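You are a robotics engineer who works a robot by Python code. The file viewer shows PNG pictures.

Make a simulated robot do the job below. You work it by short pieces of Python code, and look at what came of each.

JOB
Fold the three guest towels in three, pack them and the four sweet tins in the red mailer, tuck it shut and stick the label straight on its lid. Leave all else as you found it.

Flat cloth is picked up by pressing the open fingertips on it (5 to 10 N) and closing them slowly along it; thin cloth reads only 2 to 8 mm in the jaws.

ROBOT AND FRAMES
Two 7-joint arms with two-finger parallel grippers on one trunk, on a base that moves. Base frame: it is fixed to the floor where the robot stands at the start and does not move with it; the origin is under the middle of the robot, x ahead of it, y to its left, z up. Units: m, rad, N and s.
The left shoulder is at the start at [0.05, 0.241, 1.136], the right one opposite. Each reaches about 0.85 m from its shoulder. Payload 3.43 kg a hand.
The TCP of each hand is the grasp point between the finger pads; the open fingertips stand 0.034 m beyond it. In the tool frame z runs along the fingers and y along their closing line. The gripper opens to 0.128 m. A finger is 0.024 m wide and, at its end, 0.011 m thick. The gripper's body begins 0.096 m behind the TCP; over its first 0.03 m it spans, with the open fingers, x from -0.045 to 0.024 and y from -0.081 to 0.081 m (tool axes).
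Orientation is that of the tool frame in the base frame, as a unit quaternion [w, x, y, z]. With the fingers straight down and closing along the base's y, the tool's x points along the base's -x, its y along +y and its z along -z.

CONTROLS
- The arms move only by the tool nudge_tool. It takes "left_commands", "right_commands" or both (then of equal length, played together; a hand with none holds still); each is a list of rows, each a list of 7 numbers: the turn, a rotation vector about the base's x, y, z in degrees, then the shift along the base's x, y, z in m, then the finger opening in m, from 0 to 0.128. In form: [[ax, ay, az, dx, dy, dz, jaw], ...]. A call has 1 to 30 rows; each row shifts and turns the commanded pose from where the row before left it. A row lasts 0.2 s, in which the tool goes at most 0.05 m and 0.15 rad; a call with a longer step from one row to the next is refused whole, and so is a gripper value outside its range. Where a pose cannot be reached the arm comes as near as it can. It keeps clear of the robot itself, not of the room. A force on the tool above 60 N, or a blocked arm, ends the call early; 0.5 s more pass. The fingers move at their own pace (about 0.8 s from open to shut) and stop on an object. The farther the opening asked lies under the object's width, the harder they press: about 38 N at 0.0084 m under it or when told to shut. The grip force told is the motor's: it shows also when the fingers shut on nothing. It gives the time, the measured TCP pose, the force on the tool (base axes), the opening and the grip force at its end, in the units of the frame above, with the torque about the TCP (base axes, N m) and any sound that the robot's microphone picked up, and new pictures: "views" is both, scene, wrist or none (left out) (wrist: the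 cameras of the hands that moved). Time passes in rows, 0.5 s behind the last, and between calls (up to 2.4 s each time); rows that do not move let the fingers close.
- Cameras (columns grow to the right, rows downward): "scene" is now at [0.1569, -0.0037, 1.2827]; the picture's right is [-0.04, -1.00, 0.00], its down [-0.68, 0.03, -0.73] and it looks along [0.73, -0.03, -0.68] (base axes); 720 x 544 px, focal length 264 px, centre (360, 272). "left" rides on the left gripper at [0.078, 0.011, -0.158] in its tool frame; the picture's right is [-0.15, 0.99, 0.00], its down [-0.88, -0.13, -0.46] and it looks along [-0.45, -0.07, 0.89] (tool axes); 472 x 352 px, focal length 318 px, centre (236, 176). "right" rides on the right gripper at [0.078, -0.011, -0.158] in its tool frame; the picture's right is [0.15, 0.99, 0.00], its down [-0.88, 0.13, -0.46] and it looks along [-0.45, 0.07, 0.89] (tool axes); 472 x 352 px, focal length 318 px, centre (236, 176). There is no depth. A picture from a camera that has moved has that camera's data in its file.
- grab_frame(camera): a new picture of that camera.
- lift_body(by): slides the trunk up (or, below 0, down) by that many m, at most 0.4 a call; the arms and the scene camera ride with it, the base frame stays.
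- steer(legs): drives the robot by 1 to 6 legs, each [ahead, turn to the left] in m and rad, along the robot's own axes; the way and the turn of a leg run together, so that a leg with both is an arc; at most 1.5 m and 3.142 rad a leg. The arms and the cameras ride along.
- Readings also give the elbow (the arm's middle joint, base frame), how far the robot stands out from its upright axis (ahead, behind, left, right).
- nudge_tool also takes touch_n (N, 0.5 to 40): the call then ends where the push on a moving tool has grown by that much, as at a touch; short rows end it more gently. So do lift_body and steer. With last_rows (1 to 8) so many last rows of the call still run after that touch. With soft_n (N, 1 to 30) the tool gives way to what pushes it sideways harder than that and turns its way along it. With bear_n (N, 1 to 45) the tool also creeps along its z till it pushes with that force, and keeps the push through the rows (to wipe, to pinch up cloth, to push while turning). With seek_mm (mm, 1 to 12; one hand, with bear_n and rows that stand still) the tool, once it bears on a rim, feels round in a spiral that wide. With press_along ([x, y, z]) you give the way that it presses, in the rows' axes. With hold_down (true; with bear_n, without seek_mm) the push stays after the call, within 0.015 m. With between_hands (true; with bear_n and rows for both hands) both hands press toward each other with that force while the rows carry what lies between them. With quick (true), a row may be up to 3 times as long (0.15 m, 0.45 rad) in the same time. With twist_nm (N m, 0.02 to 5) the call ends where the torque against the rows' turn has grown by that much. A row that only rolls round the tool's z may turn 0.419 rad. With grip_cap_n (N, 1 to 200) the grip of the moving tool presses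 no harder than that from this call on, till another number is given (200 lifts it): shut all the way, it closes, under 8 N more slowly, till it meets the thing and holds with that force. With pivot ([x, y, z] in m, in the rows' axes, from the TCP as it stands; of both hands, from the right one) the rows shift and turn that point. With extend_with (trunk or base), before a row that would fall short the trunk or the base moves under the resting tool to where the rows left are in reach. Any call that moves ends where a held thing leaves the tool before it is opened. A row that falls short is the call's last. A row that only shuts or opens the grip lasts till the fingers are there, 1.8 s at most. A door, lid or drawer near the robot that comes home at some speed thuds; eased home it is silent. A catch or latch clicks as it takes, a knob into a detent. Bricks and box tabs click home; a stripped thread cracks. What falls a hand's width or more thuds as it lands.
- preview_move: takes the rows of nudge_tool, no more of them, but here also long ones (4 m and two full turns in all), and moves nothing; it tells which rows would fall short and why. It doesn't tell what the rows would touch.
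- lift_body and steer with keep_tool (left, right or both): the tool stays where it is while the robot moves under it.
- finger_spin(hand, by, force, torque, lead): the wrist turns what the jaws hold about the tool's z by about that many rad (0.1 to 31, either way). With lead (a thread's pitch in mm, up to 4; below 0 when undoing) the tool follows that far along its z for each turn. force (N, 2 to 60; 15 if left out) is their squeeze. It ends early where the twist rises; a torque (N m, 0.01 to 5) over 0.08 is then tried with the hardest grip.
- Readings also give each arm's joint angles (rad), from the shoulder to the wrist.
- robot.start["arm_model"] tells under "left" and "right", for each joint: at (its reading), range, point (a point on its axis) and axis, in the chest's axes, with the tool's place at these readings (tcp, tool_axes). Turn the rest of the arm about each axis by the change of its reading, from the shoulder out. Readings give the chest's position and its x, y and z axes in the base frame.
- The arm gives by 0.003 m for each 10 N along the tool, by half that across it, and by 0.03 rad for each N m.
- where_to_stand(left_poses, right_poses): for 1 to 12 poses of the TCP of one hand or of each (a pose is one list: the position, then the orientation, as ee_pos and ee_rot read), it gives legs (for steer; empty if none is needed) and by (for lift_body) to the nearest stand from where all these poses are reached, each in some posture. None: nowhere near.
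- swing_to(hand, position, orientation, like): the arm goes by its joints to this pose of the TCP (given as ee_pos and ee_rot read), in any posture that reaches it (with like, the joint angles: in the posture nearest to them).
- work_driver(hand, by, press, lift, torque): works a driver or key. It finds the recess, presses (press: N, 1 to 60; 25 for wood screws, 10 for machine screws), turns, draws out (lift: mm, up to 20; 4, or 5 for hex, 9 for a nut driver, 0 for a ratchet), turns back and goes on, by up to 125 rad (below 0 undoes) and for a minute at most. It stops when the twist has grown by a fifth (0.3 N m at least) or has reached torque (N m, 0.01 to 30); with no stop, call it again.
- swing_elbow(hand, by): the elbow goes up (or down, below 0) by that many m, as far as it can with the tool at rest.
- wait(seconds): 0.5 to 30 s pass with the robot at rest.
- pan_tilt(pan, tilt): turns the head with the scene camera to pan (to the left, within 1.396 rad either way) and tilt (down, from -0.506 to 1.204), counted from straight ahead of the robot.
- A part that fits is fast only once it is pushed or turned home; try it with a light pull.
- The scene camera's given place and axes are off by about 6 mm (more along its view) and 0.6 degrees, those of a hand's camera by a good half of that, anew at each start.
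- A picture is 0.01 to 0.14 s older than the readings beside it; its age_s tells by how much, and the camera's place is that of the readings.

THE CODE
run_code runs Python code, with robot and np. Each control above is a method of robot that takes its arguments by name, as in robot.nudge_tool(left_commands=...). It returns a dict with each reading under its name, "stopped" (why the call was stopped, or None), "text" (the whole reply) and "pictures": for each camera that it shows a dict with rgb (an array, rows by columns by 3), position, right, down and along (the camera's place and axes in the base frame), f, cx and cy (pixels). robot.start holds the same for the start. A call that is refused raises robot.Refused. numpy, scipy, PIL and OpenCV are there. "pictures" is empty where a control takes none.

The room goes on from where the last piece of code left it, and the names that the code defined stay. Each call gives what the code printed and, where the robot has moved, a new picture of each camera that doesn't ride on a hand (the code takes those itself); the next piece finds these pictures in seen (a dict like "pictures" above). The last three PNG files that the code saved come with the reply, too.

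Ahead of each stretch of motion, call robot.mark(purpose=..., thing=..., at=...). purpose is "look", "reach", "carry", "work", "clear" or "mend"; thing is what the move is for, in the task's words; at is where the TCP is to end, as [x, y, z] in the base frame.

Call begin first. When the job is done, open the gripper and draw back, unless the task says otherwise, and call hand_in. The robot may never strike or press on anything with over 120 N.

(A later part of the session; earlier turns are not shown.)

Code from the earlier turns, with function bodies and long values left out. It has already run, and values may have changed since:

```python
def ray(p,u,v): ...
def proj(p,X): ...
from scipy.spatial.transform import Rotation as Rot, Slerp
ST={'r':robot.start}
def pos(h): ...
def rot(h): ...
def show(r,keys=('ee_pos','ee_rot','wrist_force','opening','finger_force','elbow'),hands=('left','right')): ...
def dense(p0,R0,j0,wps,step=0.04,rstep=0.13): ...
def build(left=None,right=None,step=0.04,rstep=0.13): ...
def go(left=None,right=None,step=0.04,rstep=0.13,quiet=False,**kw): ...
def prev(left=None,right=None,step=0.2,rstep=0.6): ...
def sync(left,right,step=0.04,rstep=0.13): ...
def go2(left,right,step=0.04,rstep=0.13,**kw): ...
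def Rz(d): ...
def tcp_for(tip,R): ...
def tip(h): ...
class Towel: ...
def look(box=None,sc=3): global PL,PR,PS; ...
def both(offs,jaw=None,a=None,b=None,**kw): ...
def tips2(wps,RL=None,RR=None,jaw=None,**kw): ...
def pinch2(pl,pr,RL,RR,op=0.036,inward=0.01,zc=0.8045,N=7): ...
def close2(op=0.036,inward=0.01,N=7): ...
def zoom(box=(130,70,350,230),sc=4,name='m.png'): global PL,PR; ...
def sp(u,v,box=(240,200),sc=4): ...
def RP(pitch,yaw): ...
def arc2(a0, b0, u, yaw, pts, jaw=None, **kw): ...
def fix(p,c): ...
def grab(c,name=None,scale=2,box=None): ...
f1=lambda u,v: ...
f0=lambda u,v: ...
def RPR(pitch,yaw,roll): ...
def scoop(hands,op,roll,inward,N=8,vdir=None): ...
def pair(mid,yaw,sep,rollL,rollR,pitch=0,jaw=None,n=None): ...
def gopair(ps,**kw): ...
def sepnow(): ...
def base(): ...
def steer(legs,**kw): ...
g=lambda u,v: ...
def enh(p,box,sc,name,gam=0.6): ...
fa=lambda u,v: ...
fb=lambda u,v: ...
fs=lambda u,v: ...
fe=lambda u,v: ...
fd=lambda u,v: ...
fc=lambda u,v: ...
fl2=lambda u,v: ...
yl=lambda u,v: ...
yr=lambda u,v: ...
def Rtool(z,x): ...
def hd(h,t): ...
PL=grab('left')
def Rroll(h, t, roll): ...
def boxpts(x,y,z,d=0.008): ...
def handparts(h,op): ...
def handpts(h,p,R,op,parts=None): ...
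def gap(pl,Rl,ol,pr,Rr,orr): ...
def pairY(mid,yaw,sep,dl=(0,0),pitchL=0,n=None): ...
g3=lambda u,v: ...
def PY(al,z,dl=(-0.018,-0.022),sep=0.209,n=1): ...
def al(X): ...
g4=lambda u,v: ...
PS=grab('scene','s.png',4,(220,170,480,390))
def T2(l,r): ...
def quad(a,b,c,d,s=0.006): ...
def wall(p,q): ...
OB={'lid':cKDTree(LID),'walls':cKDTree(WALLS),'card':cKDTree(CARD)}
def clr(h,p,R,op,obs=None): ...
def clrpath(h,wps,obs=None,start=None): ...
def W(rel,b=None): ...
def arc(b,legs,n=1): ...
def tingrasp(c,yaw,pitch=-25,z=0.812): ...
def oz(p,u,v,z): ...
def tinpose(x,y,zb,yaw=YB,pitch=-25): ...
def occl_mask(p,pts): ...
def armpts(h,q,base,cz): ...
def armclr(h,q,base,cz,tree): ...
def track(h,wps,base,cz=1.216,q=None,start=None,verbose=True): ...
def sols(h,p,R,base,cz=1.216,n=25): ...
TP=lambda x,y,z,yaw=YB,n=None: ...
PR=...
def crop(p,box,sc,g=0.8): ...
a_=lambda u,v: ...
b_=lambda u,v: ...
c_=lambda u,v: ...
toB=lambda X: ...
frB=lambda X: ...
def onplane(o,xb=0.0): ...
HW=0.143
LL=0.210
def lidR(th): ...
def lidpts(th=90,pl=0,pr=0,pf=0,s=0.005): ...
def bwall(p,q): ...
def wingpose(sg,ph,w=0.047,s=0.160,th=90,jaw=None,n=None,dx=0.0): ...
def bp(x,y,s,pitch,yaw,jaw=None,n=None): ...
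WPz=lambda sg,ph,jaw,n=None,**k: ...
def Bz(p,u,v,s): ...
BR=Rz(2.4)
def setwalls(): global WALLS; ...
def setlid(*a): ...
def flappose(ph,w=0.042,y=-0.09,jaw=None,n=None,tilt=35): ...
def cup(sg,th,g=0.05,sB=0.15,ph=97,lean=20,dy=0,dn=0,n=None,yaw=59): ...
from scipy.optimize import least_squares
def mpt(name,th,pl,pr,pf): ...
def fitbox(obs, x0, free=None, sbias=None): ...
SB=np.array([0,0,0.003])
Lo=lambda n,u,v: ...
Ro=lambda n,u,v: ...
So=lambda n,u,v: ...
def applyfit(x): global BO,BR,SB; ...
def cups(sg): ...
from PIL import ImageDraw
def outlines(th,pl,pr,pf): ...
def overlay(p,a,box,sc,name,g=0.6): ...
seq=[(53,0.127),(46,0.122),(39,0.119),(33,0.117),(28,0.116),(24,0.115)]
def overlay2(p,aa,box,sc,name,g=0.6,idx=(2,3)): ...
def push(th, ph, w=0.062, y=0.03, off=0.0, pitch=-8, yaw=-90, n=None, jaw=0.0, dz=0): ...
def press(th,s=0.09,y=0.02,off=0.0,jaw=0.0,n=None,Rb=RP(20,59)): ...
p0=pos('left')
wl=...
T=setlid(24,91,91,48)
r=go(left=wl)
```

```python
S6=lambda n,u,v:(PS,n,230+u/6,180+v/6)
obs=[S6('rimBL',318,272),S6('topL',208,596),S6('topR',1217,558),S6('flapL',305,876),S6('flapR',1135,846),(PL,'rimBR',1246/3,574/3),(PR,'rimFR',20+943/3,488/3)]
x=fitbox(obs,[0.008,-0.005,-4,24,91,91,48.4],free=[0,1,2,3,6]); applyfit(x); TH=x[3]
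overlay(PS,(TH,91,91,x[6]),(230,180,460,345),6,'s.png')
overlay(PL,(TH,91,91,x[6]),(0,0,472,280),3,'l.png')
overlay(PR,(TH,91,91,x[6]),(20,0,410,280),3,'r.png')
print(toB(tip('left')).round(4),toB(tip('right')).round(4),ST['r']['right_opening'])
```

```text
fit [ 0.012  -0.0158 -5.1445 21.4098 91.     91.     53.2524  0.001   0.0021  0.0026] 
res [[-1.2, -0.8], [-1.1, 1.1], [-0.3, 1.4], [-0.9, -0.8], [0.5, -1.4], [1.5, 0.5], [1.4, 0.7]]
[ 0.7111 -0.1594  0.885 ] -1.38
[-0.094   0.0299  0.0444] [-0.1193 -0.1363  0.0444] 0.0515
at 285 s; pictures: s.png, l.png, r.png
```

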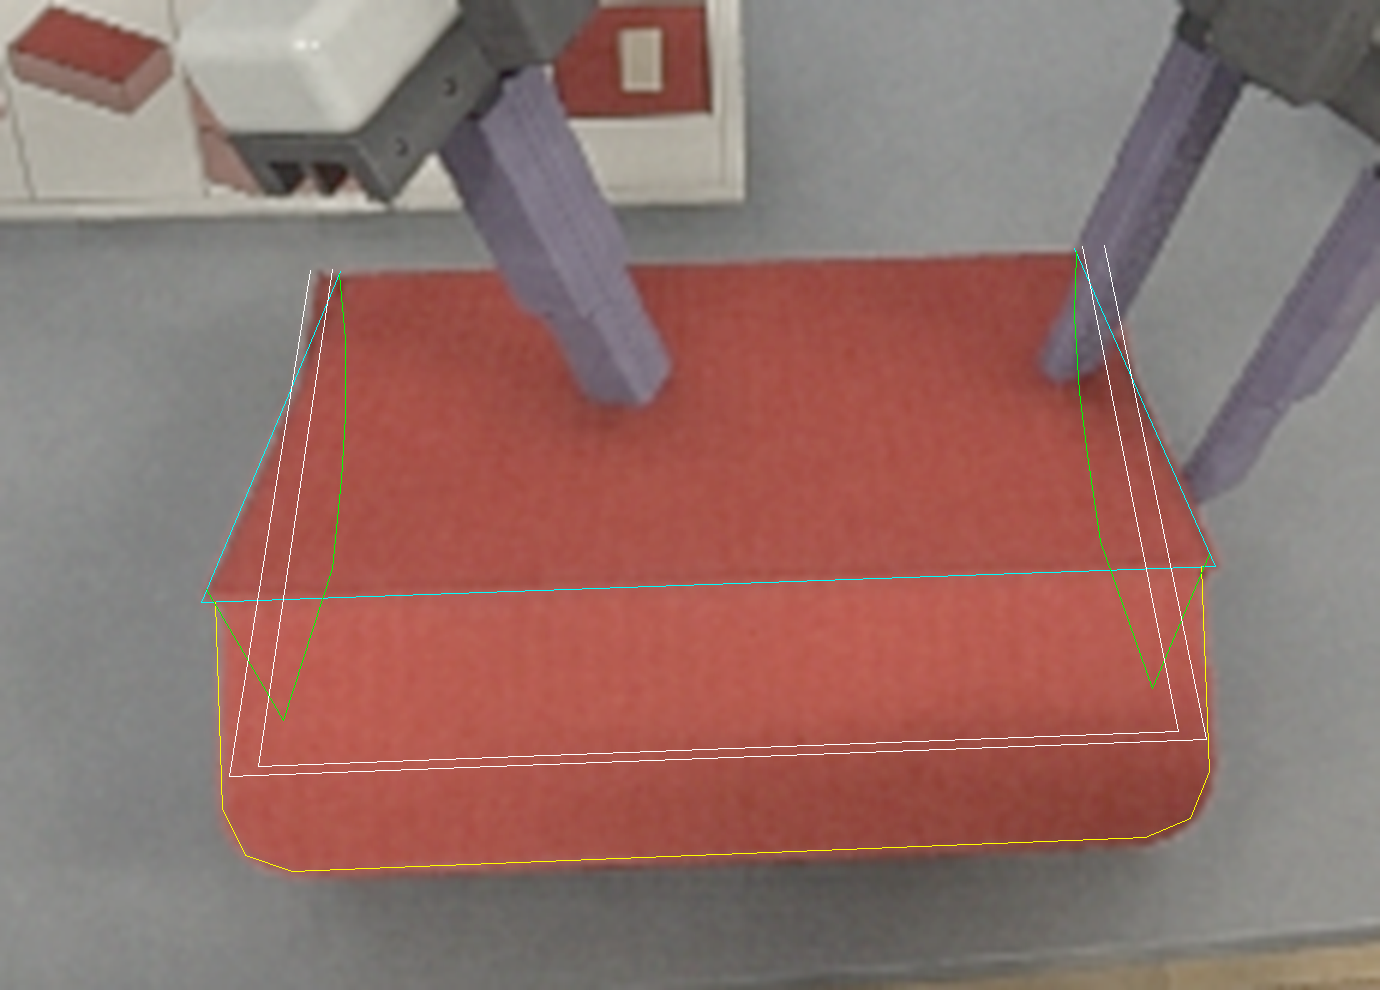

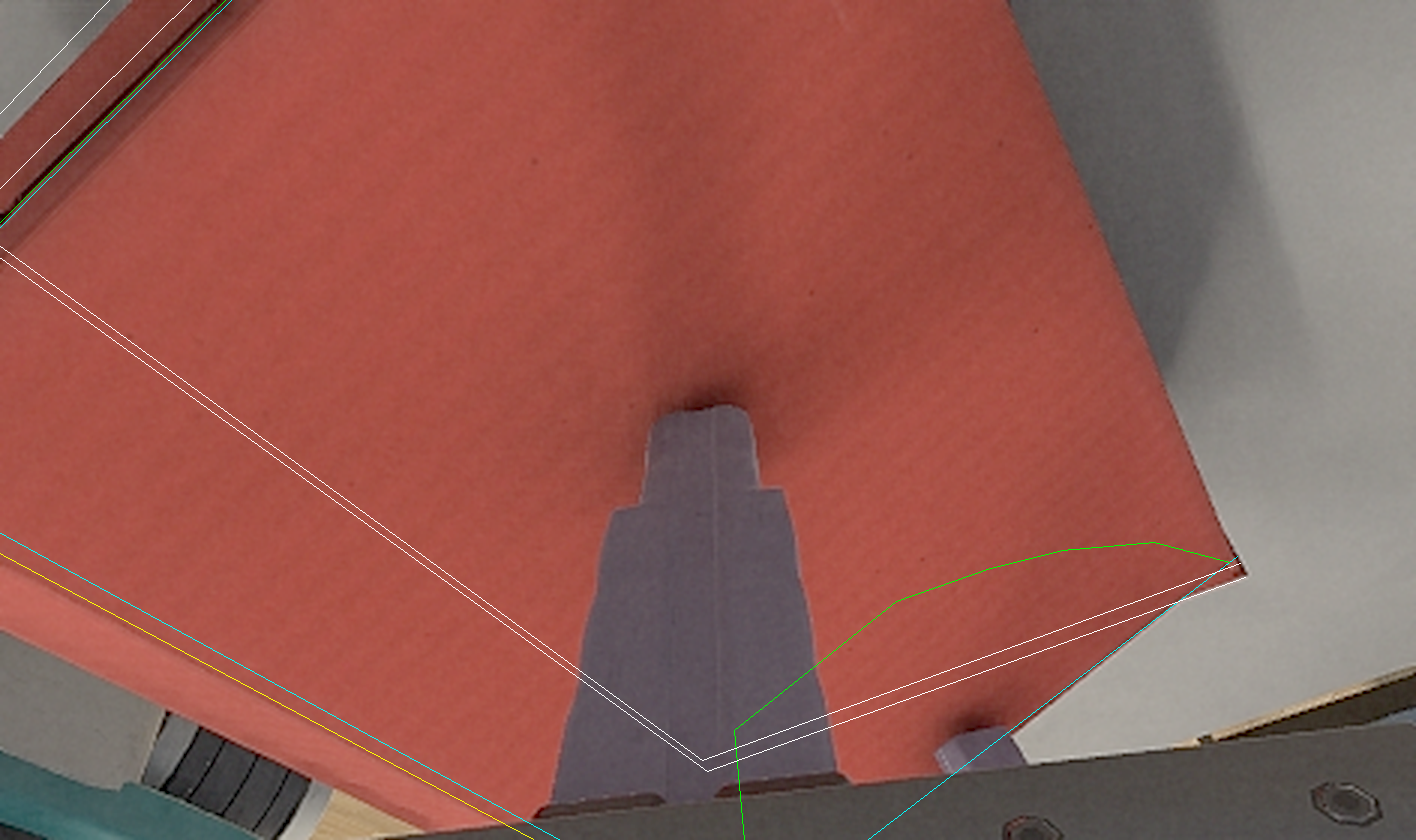

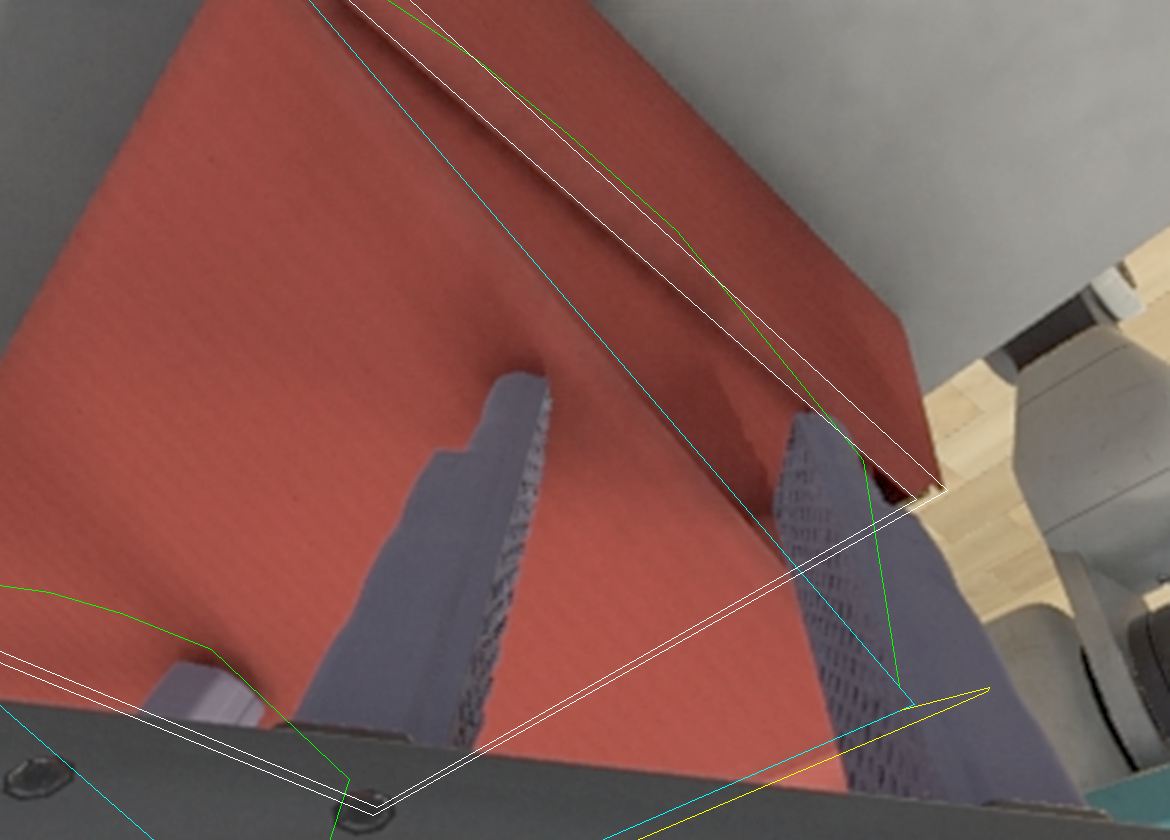

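```python
p0=pos('right')
f0=push(23.5,48.4,y=0.02,off=0.012)
wr=[(p0+BR.apply([0.004,-0.010,0.014]),None,0.05,1),(p0+BR.apply([-0.008,-0.012,0.05]),None,0.035,1),
    (frB([-0.19,-0.10,0.145]),BR*Rot.from_euler('y',-4,degrees=True)*RP(10,-75),0.01),(f0[0]+[0,-0.02,0.02],f0[1],0.0),f0]
T=setlid(23.5,91,91,48.4); print(clrpath('right',[(w[0],w[1] or rot('right'),w[2]) for w in wr[1:]],T,start=(wr[0][0],rot('right'),0.05)))
print(min(gap(pos('left'),rot('left'),0,p,R,j) for p,R,j in dense(pos('right'),rot('right'),0.05,wr+[push(23.5,104,y=0.02)])))
prev(right=wr+[push(23.5,p_,y=0.02) for p_ in (60,80,104)])
robot.mark(purpose='reach',thing="tuck flap of the red mailer",at=[float(v) for v in f0[0].round(3)])
r=go(right=wr); show(r,hands=('left',),keys=('ee_pos','wrist_force',))
look()
overlay(PS,(23.5,91,91,48.4),(230,180,460,345),6,'s.png')
overlay(PL,(23.5,91,91,48.4),(0,0,472,280),3,'l.png')
overlay(PR,(23.5,91,91,48.4),(0,0,472,280),3,'r.png')
```

```text
{'lid': (0.018, 'f+'), 'flap': (0.014, 'f-'), 'wl': (0.129, 'f-'), 'wr': (0.018, 'f+')}
0.03973600882374443
right hand would fall short: row 5, 6, 7, 8 (row 5: the arm would meet the robot's body; short by 0.004 m and 0.0 rad; another posture of the arm reaches the last pose; with extend_with the robot looks for a place from which the rows are in reach)
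t 289.4 stopped: None
  right {'ee_pos': [0.4418, -0.1339, 0.9913], 'ee_rot': [0.052, -0.696, 0.715, -0.049], 'wrist_force': [0.0, -0.4, 0.8], 'opening': 0.0, 'finger_force': 29.4, 'elbow': [0.334, -0.29, 1.471]}
  | right hand out of reach, approached as far as the arm can: row 11 (row 11: the arm would meet the robot's body; short by 0.004 m and 0.0 rad)
  | right joints allow a turn about the tool's z of: [0.0, -6.283]
  | stops so far: 1
t 289.4 stopped: None
  left {'ee_pos': [0.622, -0.1192, 0.9589], 'wrist_force': [-1.2, 0.8, 1.2]}
  | right hand out of reach, approached as far as the arm can: row 11 (row 11: the arm would meet the robot's body; short by 0.004 m and 0.0 rad)
  | right joints allow a turn about the tool's z of: [0.0, -6.283]
  | stops so far: 1
at 289 s; pictures: scene, s.png, l.png, r.png
```

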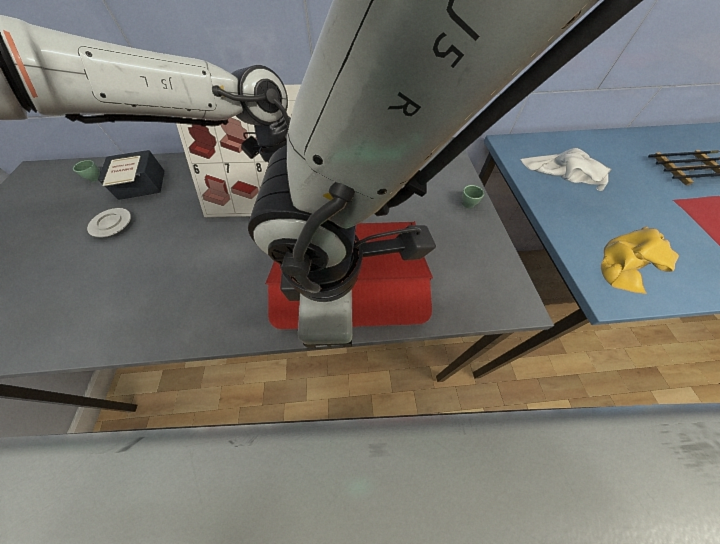

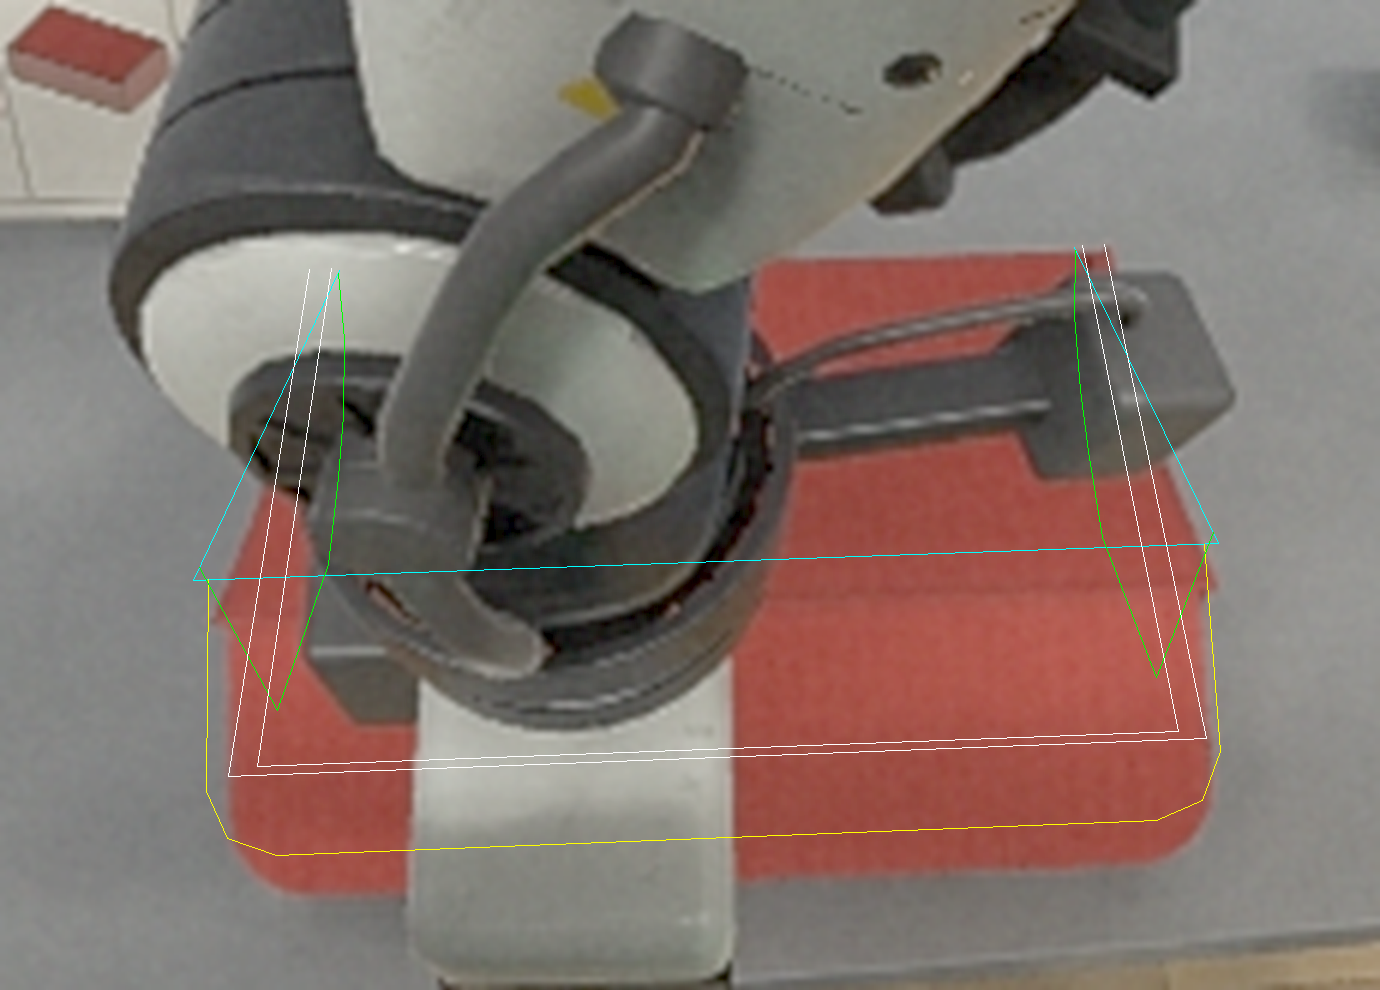

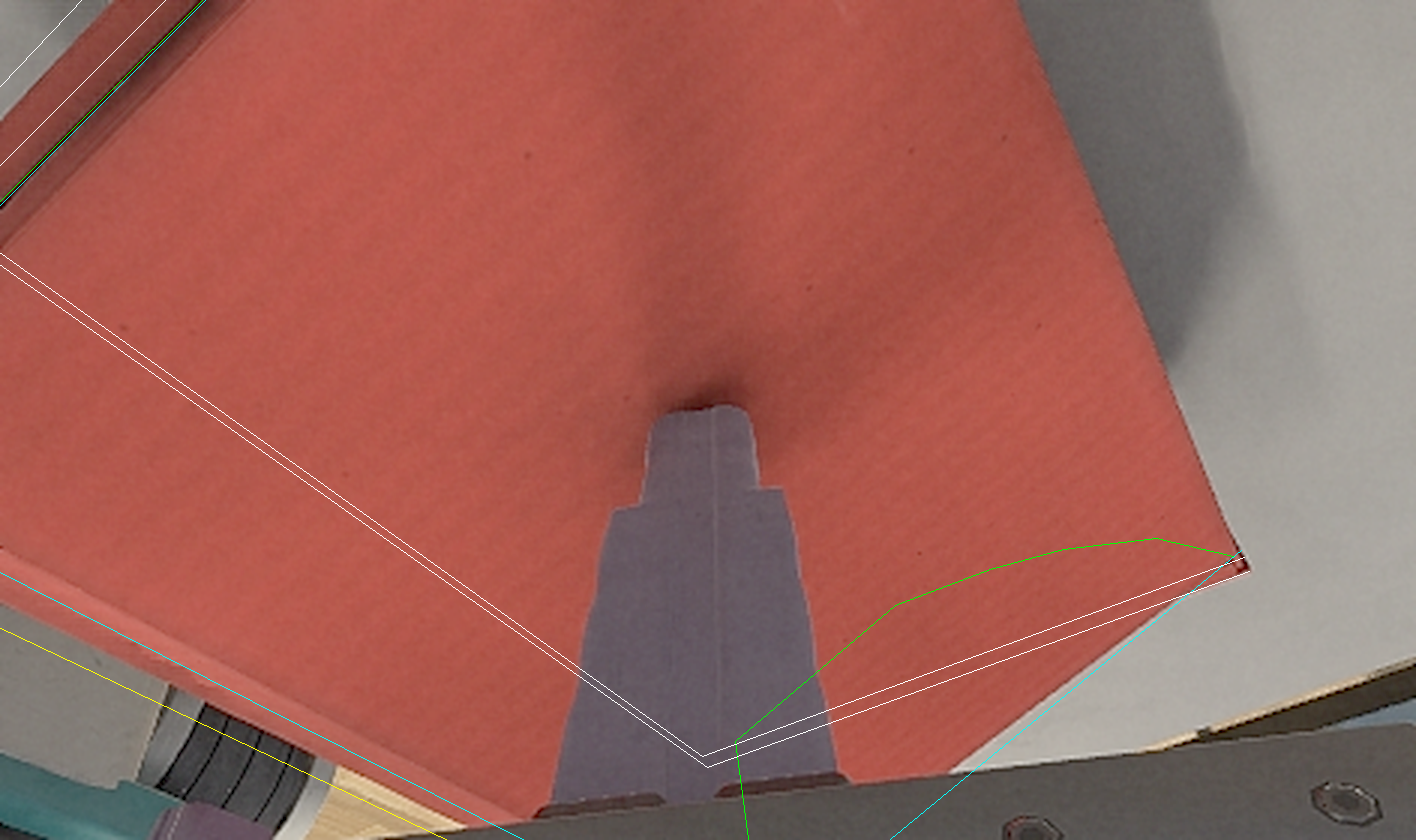

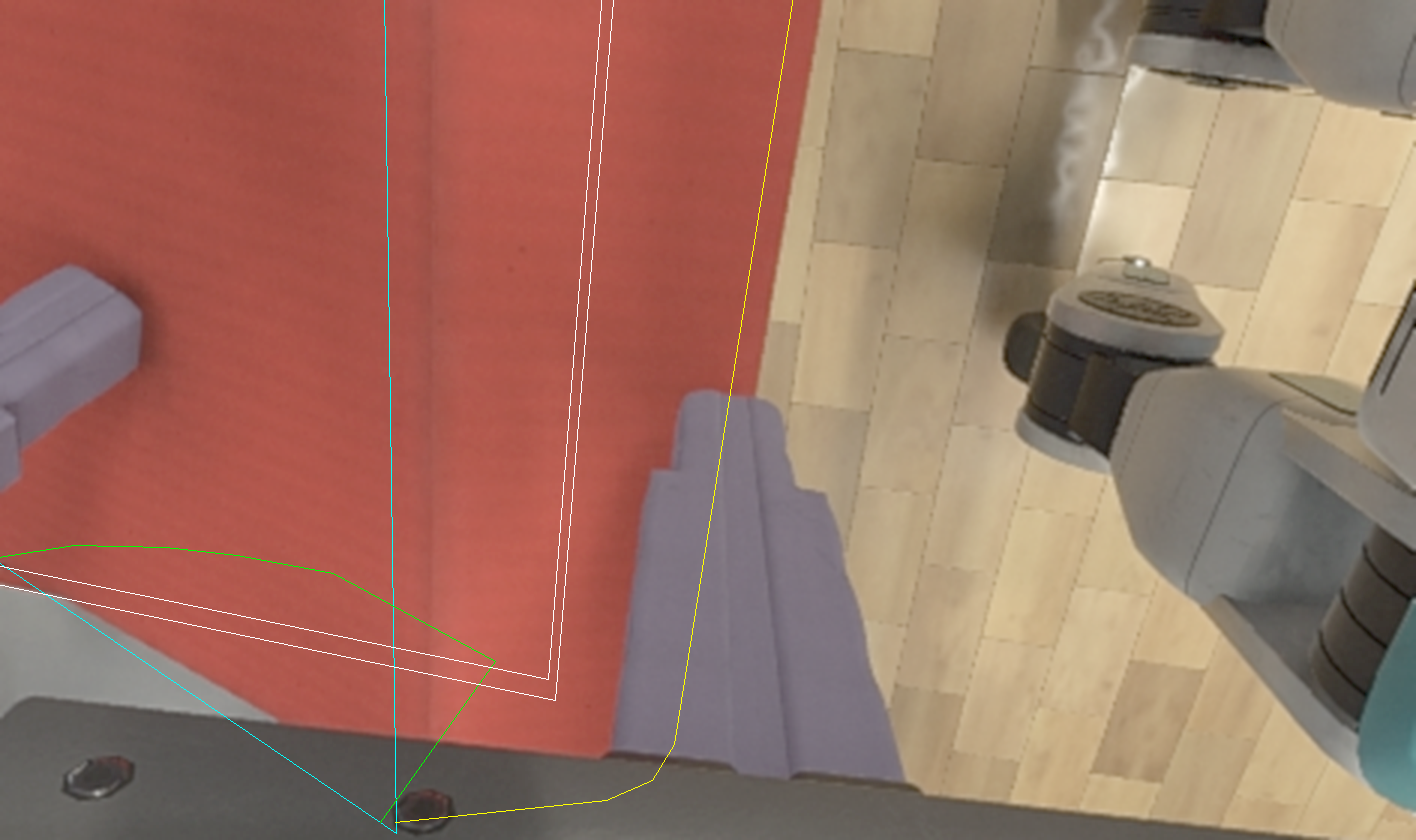

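```python
def fitbox2(pts,lines,x0,free):
    x0=np.r_[x0,SB]
    def P3(p,name,x):
        X=frB(Rz(x[2]).apply(mpt(name,*x[3:7]))+[x[0],x[1],0]); return X+x[7:10] if p['rgb'].shape[1]==720 else X
    def res(v):
        x=x0.copy(); x[free]=v; out=[]
        for p,name,u,v_ in pts: out+=list(proj(p,P3(p,name,x))-[u,v_])
        for p,a,b_,uv in lines:
            O=np.array(p['position']); n=np.cross(P3(p,a,x)-O,P3(p,b_,x)-O); n/=np.linalg.norm(n)
            for u,v_ in uv: out.append(p['f']*(ray(p,u,v_)[1]@n))
        return np.array(out)
    s=least_squares(res,x0[free],x_scale=np.array([.001,.001,.3,1,1,1,1,.001,.001,.001])[free]); x=x0.copy(); x[free]=s.x
    print('fit',x.round(4),'\nres',s.fun.round(1).tolist()); return x
_m=mpt
def mpt(name,th,pl,pr,pf):
    if name[:-1]=='hinge': return np.array([0,(1 if name[-1]=='L' else -1)*HW,0])
    if name[:-1]=='rimIB': return np.array([0,(1 if name[-1]=='L' else -1)*.146,0.001])
    if name[:-1]=='rimIF': return np.array([-.2105,(1 if name[-1]=='L' else -1)*.146,0.001])
    return _m(name,th,pl,pr,pf)
q3=lambda *a:[(u/3,v/3) for u,v in a]; q6=lambda *a:[(230+u/6,180+v/6) for u,v in a]
pts=[S6('topL',210,621),S6('topR',1218,583),S6('rimBR',1111,250),(PL,'rimBR',1250/3,571/3)]
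lines=[(PS,'flapL','flapR',q6((310,895),(1130,862))),(PL,'topL','topR',q3((0,548),(535,818))),(PL,'flapL','flapR',q3((0,597),(440,826))),(PL,'rimBL','rimBR',q3((1018,0),(1230,530))),
 (PL,'hingeR','topR',q3((1180,595),(950,772))),(PL,'rimBL','rimFL',q3((0,120),(112,0))),(PR,'topL','topR',q3((434,0),(432,735))),(PR,'flapL','flapR',q3((822,0),(756,390))),(PR,'hingeL','topL',q3((70,600),(278,720)))]
x=fitbox2(pts,lines,[0,0,0,20,91,91,48.4],[0,1,2,3,6])
print(ST['r']['right_joint angles'],toB(tip('right')).round(4),toB(tip('left')).round(4),ST['r']['chest position'])
```

```text
fit [-0.0024 -0.0018  0.3112 20.7816 91.     91.     46.3005  0.001   0.0021  0.0026] 
res [0.1, -0.5, 1.1, -1.0, -0.4, -0.9, 0.1, 1.0, 0.7, 1.4, 0.2, -2.5, -1.3, 2.2, 1.8, 0.8, 0.7, 0.3, -1.0, -0.9, -1.0, -0.7, -0.5, -0.8, 0.8, 0.8]
[2.663, -0.297, -2.286, 2.093, -0.621, 0.504, 3.0] [-0.265   0.0192  0.0726] [-0.0955  0.0276  0.042 ] [0.1402, -0.1507, 1.218]
at 289 s; pictures: none, as the robot has not moved
```

```python
applyfit(x)
def pushseq(pitch,yaw,y):
    return [push(th,ph,y=y,pitch=pitch,yaw=yaw,off=o,n=1) for th,ph,o in ((20.8,46.3,0.004),(21,53,0),(21.5,62,0),(22.3,71,0),(23.2,80,0),(24,88,0),(24.3,95,0),(24.3,100,0),(24.3,104,0))]
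for pitch,yaw,y in ((-8,-90,0.02),(-3,-82,0.005),(0,-80,0.0),(0,-75,-0.01)):
    s=pushseq(pitch,yaw,y); print(pitch,yaw,y,end=' '); prev(right=s+[push(19,104,y=y,pitch=pitch,yaw=yaw)])
    T=setlid(24.3,91,91,104); print('   ',clr('right',s[-1][0],s[-1][1],0,{k:T[k] for k in ('lid','flap')}), min(gap(pos('left'),rot('left'),0,w[0],w[1],0) for w in s))
```

```text
[ 0.7086 -0.1611  0.885 ] -1.07
-8 -90 0.02 right hand would fall short: row 1, 2, 3, 4, 10 (row 1: the arm would meet the robot's body; short by 0.022 m and 0.017 rad; another posture of the arm reaches the last pose; with extend_with the robot looks for a place from which the rows are in reach)
    {'lid': (0.012, 'f-'), 'flap': (0.002, 'f-')} 0.04152224329224393
-3 -82 0.005 every row is in reach
    {'lid': (0.007, 'f-'), 'flap': (0.002, 'f-')} 0.04359067796274231
0 -80 0.0 every row is in reach
    {'lid': (0.005, 'f-'), 'flap': (0.001, 'f-')} 0.04338997293650569
0 -75 -0.01 every row is in reach
    {'lid': (0.005, 'f-'), 'flap': (0.002, 'f-')} 0.049123509089488995
at 289 s; pictures: scene
```

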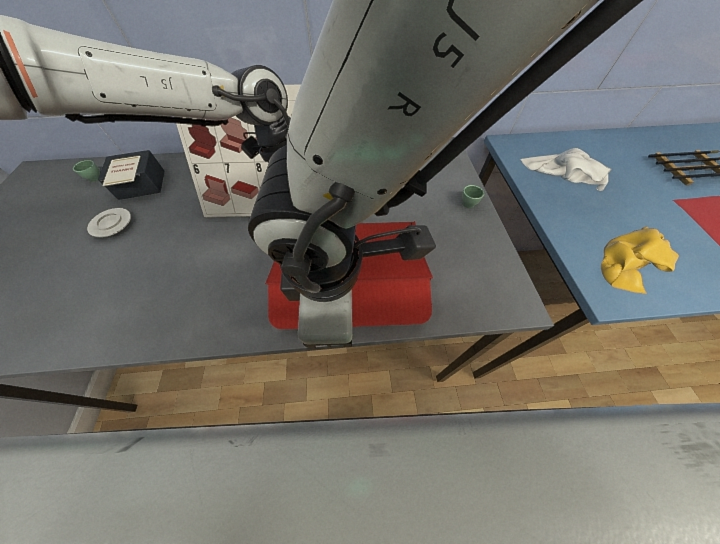

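```python
S_=((20.8,46.3,0.005,-3,2),(21,53,0,-3,1),(21.5,62,0,-3,1),(22.3,71,0,-3,1),(23.2,80,0,-3.5,1),(24,88,0,-4,1),(24.3,95,0,-4.5,1),(24.3,100,0,-5,1),(24.3,104,0,-5,1))
wr=[push(th,ph,y=0.005,pitch=pt,yaw=-82,off=o,n=n) for th,ph,o,pt,n in S_]
p0=pos('left'); wl=[(p0+[0,0,0.006*(th-20.8)/3.5],None,None,n) for th,ph,o,pt,n in S_]
l_,r_=sync(wl,wr); R_,n_=build(l_,r_); t=robot.preview_move(left_commands=R_['left'],right_commands=R_['right'])['text']; print(t)
assert t.startswith('every row')
robot.mark(purpose='work',thing="tuck flap of the red mailer",at=[float(v) for v in wr[-1][0].round(3)])
r=go2(wl,wr)
look()
A_=(24.3,91,91,104)
overlay(PS,A_,(230,180,460,345),6,'s.png')
overlay(PL,A_,(0,0,472,280),3,'l.png')
overlay(PR,A_,(0,0,472,280),3,'r.png')
```

```text
every row is in reach
t 291.7 stopped: None
  left {'ee_pos': [0.6231, -0.1192, 0.9651], 'ee_rot': [0.087, 0.839, 0.515, -0.152], 'wrist_force': [0.6, 0.5, -0.5], 'opening': 0.0, 'finger_force': 29.3, 'elbow': [0.485, 0.173, 1.288]}
  right {'ee_pos': [0.488, -0.152, 0.9434], 'ee_rot': [-0.025, 0.747, -0.663, 0.033], 'wrist_force': [-4.6, -0.3, -2.2], 'opening': 0.0, 'finger_force': 29.0, 'elbow': [0.41, -0.318, 1.421]}
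  | left joints allow a turn about the tool's z of: [5.061, -1.396]
  | right joints allow a turn about the tool's z of: [0.0, -6.109]
  | stops so far: 1
at 292 s; pictures: scene, s.png, l.png, r.png
```

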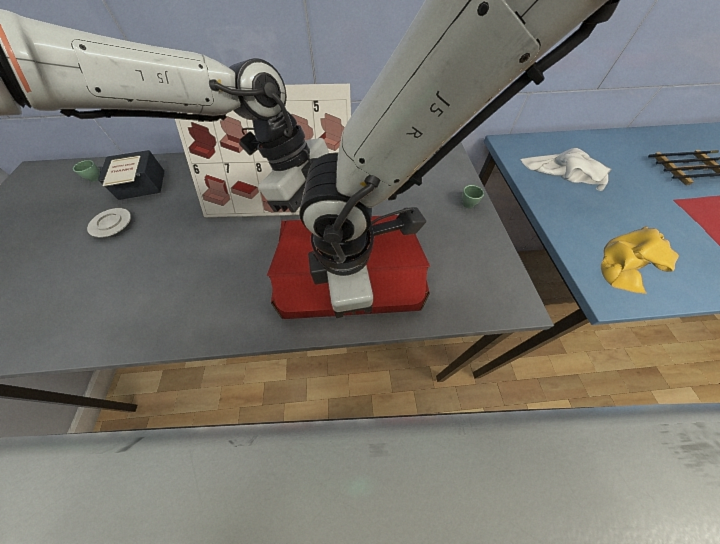

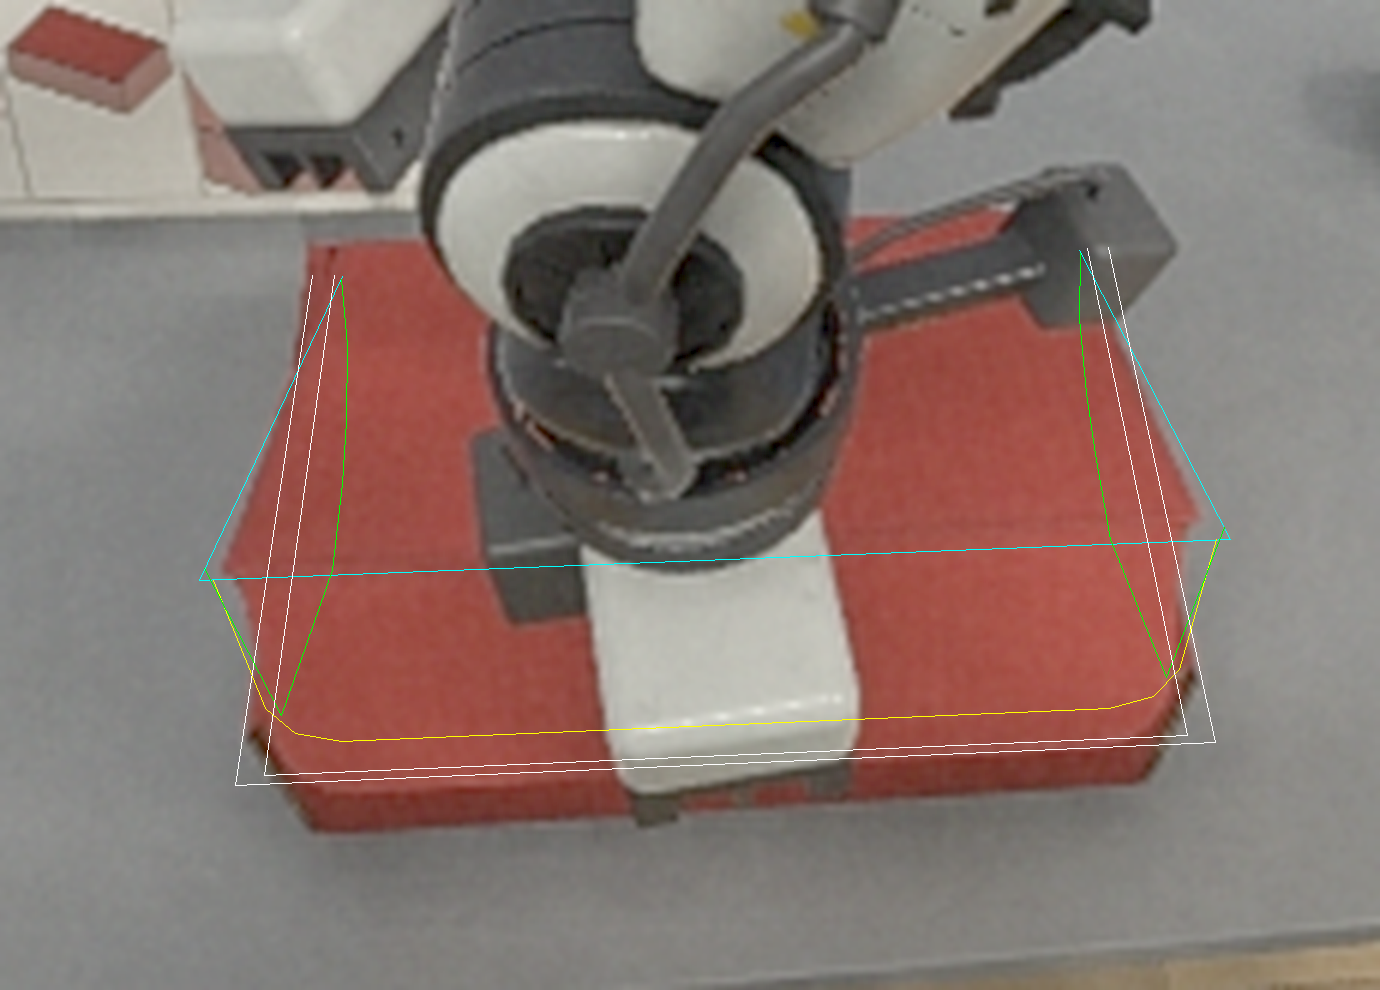

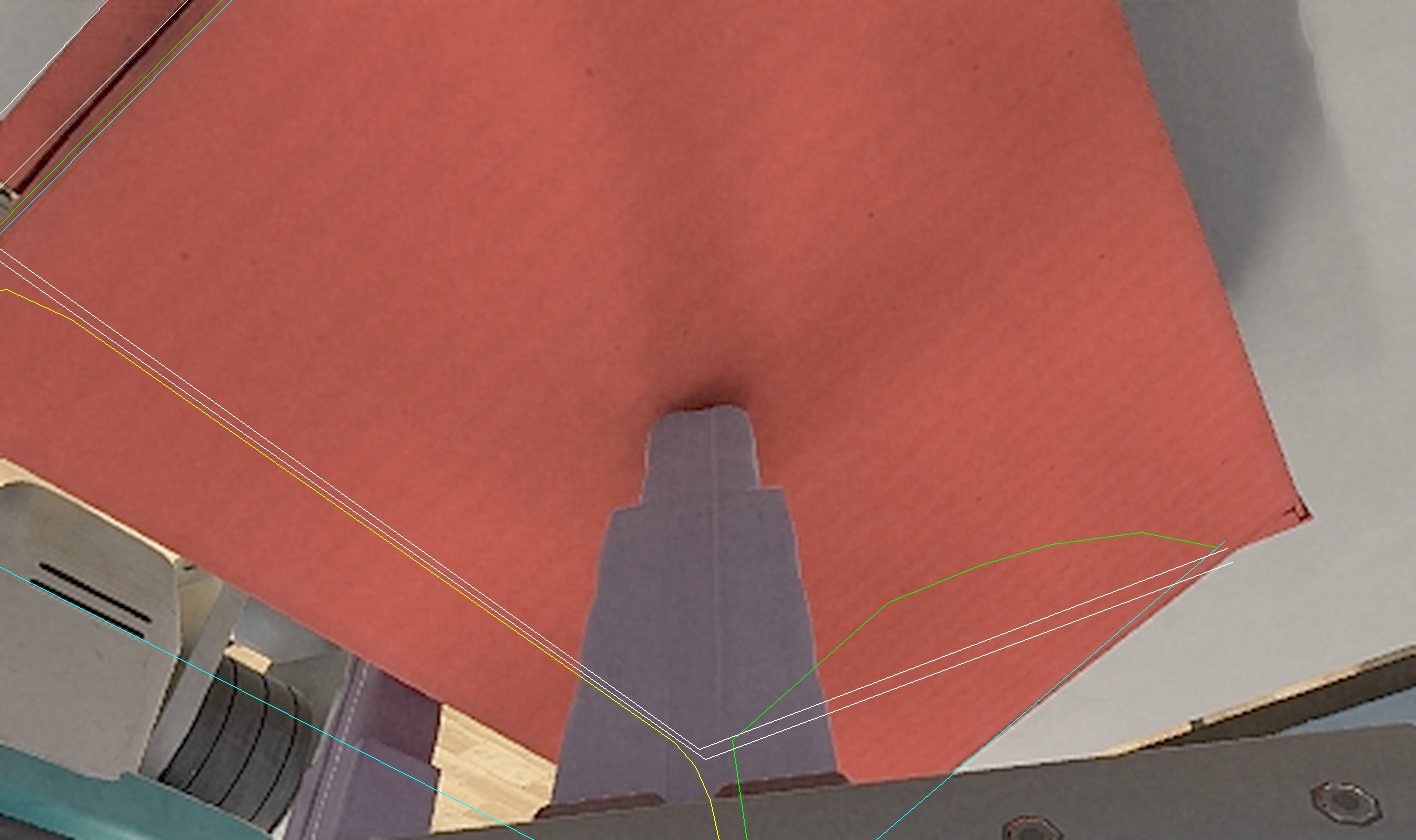

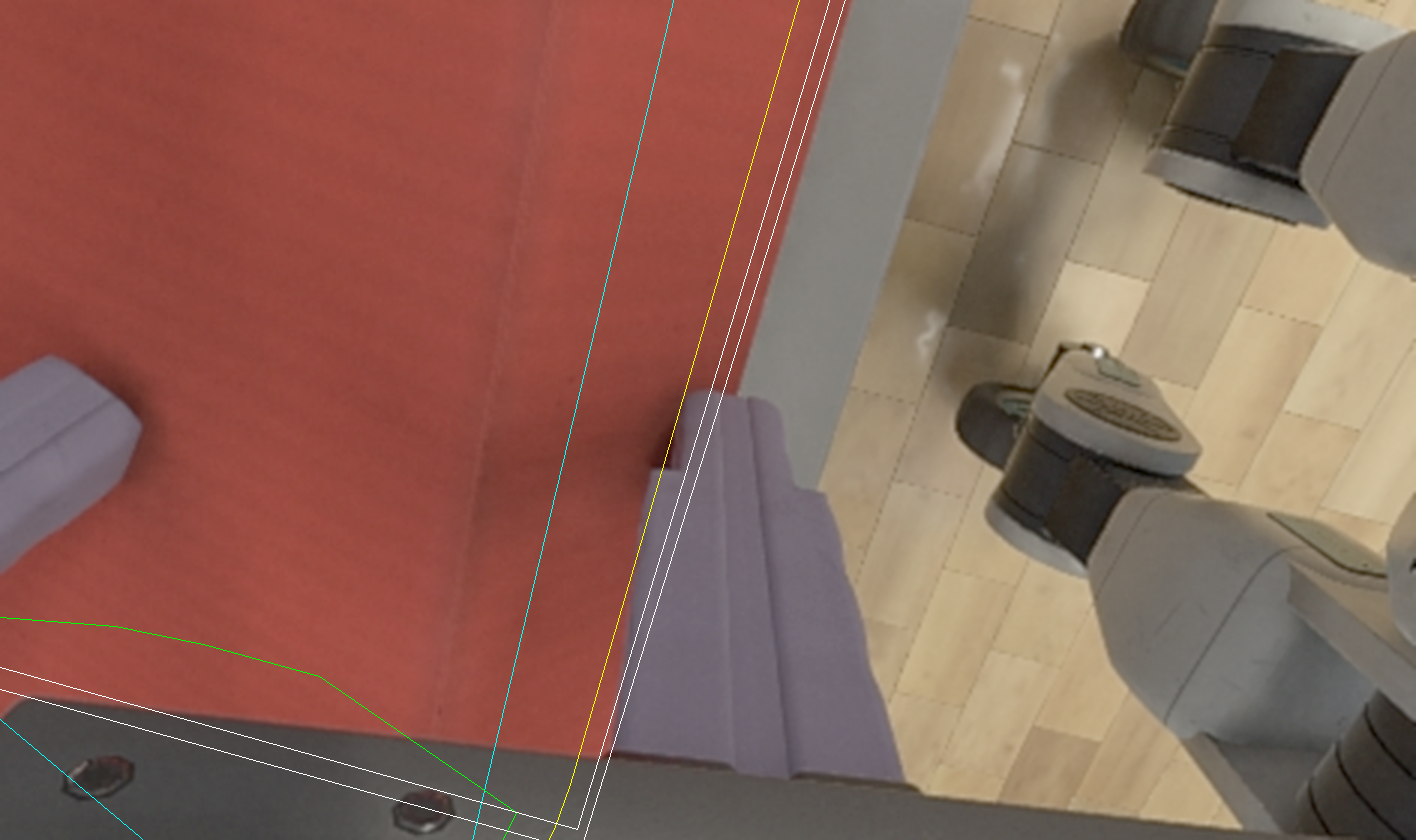

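```python
KA=(PL,PR,PS)
pts=[S6('topL',220,572),S6('topR',1200,520),S6('rimBL',308,243),S6('botFL',312,833),S6('botFR',1145,783),(PL,'rimBR',1312/3,518/3)]
lines=[(PS,'flapL','flapR',q6((380,793),(1080,748))),(PL,'topL','topR',q3((0,458),(553,762))),(PL,'rimBL','rimBR',q3((1118,0),(1290,475))),
 (PL,'hingeR','topR',q3((1235,550),(952,773))),(PL,'rimBL','rimFL',q3((0,120),(108,0))),(PR,'topL','topR',q3((554,0),(436,735))),(PR,'flapL','flapR',q3((852,0),(742,390)))]
x=fitbox2(pts,lines,[0.02,0,0,20,91,91,75],[0,1,2,3,6]); applyfit(x); A_=tuple(x[3:7])
print(toB(tip('right')).round(4),toB(tip('left')).round(4))
overlay(PS,A_,(230,180,460,345),6,'s.png')
overlay(PR,A_,(0,0,472,280),3,'r.png')
print(ST['r']['text'])
```

```text
fit [ 0.0197  0.0055  1.6962 20.6573 91.     91.     78.3591  0.001   0.0021  0.0026] 
res [-0.1, 0.1, 1.4, -1.9, -0.8, 0.3, 0.0, 1.9, 1.2, 0.1, 0.3, 1.3, 0.8, 1.5, 0.6, -0.9, 1.7, 1.4, 0.5, 0.5, -0.5, -1.2, -1.3, -0.6, -0.5, -0.0]
[ 0.7284 -0.156   0.885 ] 0.62
[-0.2375  0.0064  0.0245] [-0.1106  0.0277  0.0482]
t: 291.7
left_ee_pos: [0.6231, -0.1192, 0.9651]
left_ee_rot: [0.087, 0.839, 0.515, -0.152]
left_wrist_force: [0.6, 0.5, -0.5]
left_torque: [-0.39, -0.31, 0.28]
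left_opening: 0.0
left_finger_force: 29.3
left_joint angles: [1.841, 0.342, -2.091, 1.417, -0.873, 1.072, 1.908]
left_elbow: [0.485, 0.173, 1.288]
right_ee_pos: [0.488, -0.152, 0.9434]
right_ee_rot: [-0.025, 0.747, -0.663, 0.033]
right_wrist_force: [-4.6, -0.3, -2.2]
right_torque: [-0.1, -0.15, -0.05]
right_opening: 0.0
right_finger_force: 29.0
right_joint angles: [2.36, -0.209, -2.4, 1.958, -0.883, 0.571, 2.89]
right_elbow: [0.41, -0.318, 1.421]
left joints allow a turn about the tool's z of: [5.061, -1.396]
right joints allow a turn about the tool's z of: [0.0, -6.109]
trunk travel left (down, up): [-0.389, 0.012]
robot x, y, heading: [0.1418, -0.1515, -0.017]
stands out: [0.57, 0.28, 0.4, 0.3]
chest position: [0.1401, -0.151, 1.218]
chest axes: [[0.9999, -0.0151, 0.0001], [0.0151, 0.9999, 0.0003], [-0.0001, -0.0003, 1.0]]
head pan, tilt: [-0.051, 1.0]
stops so far: 1
at 292 s; pictures: s.png, r.png
```

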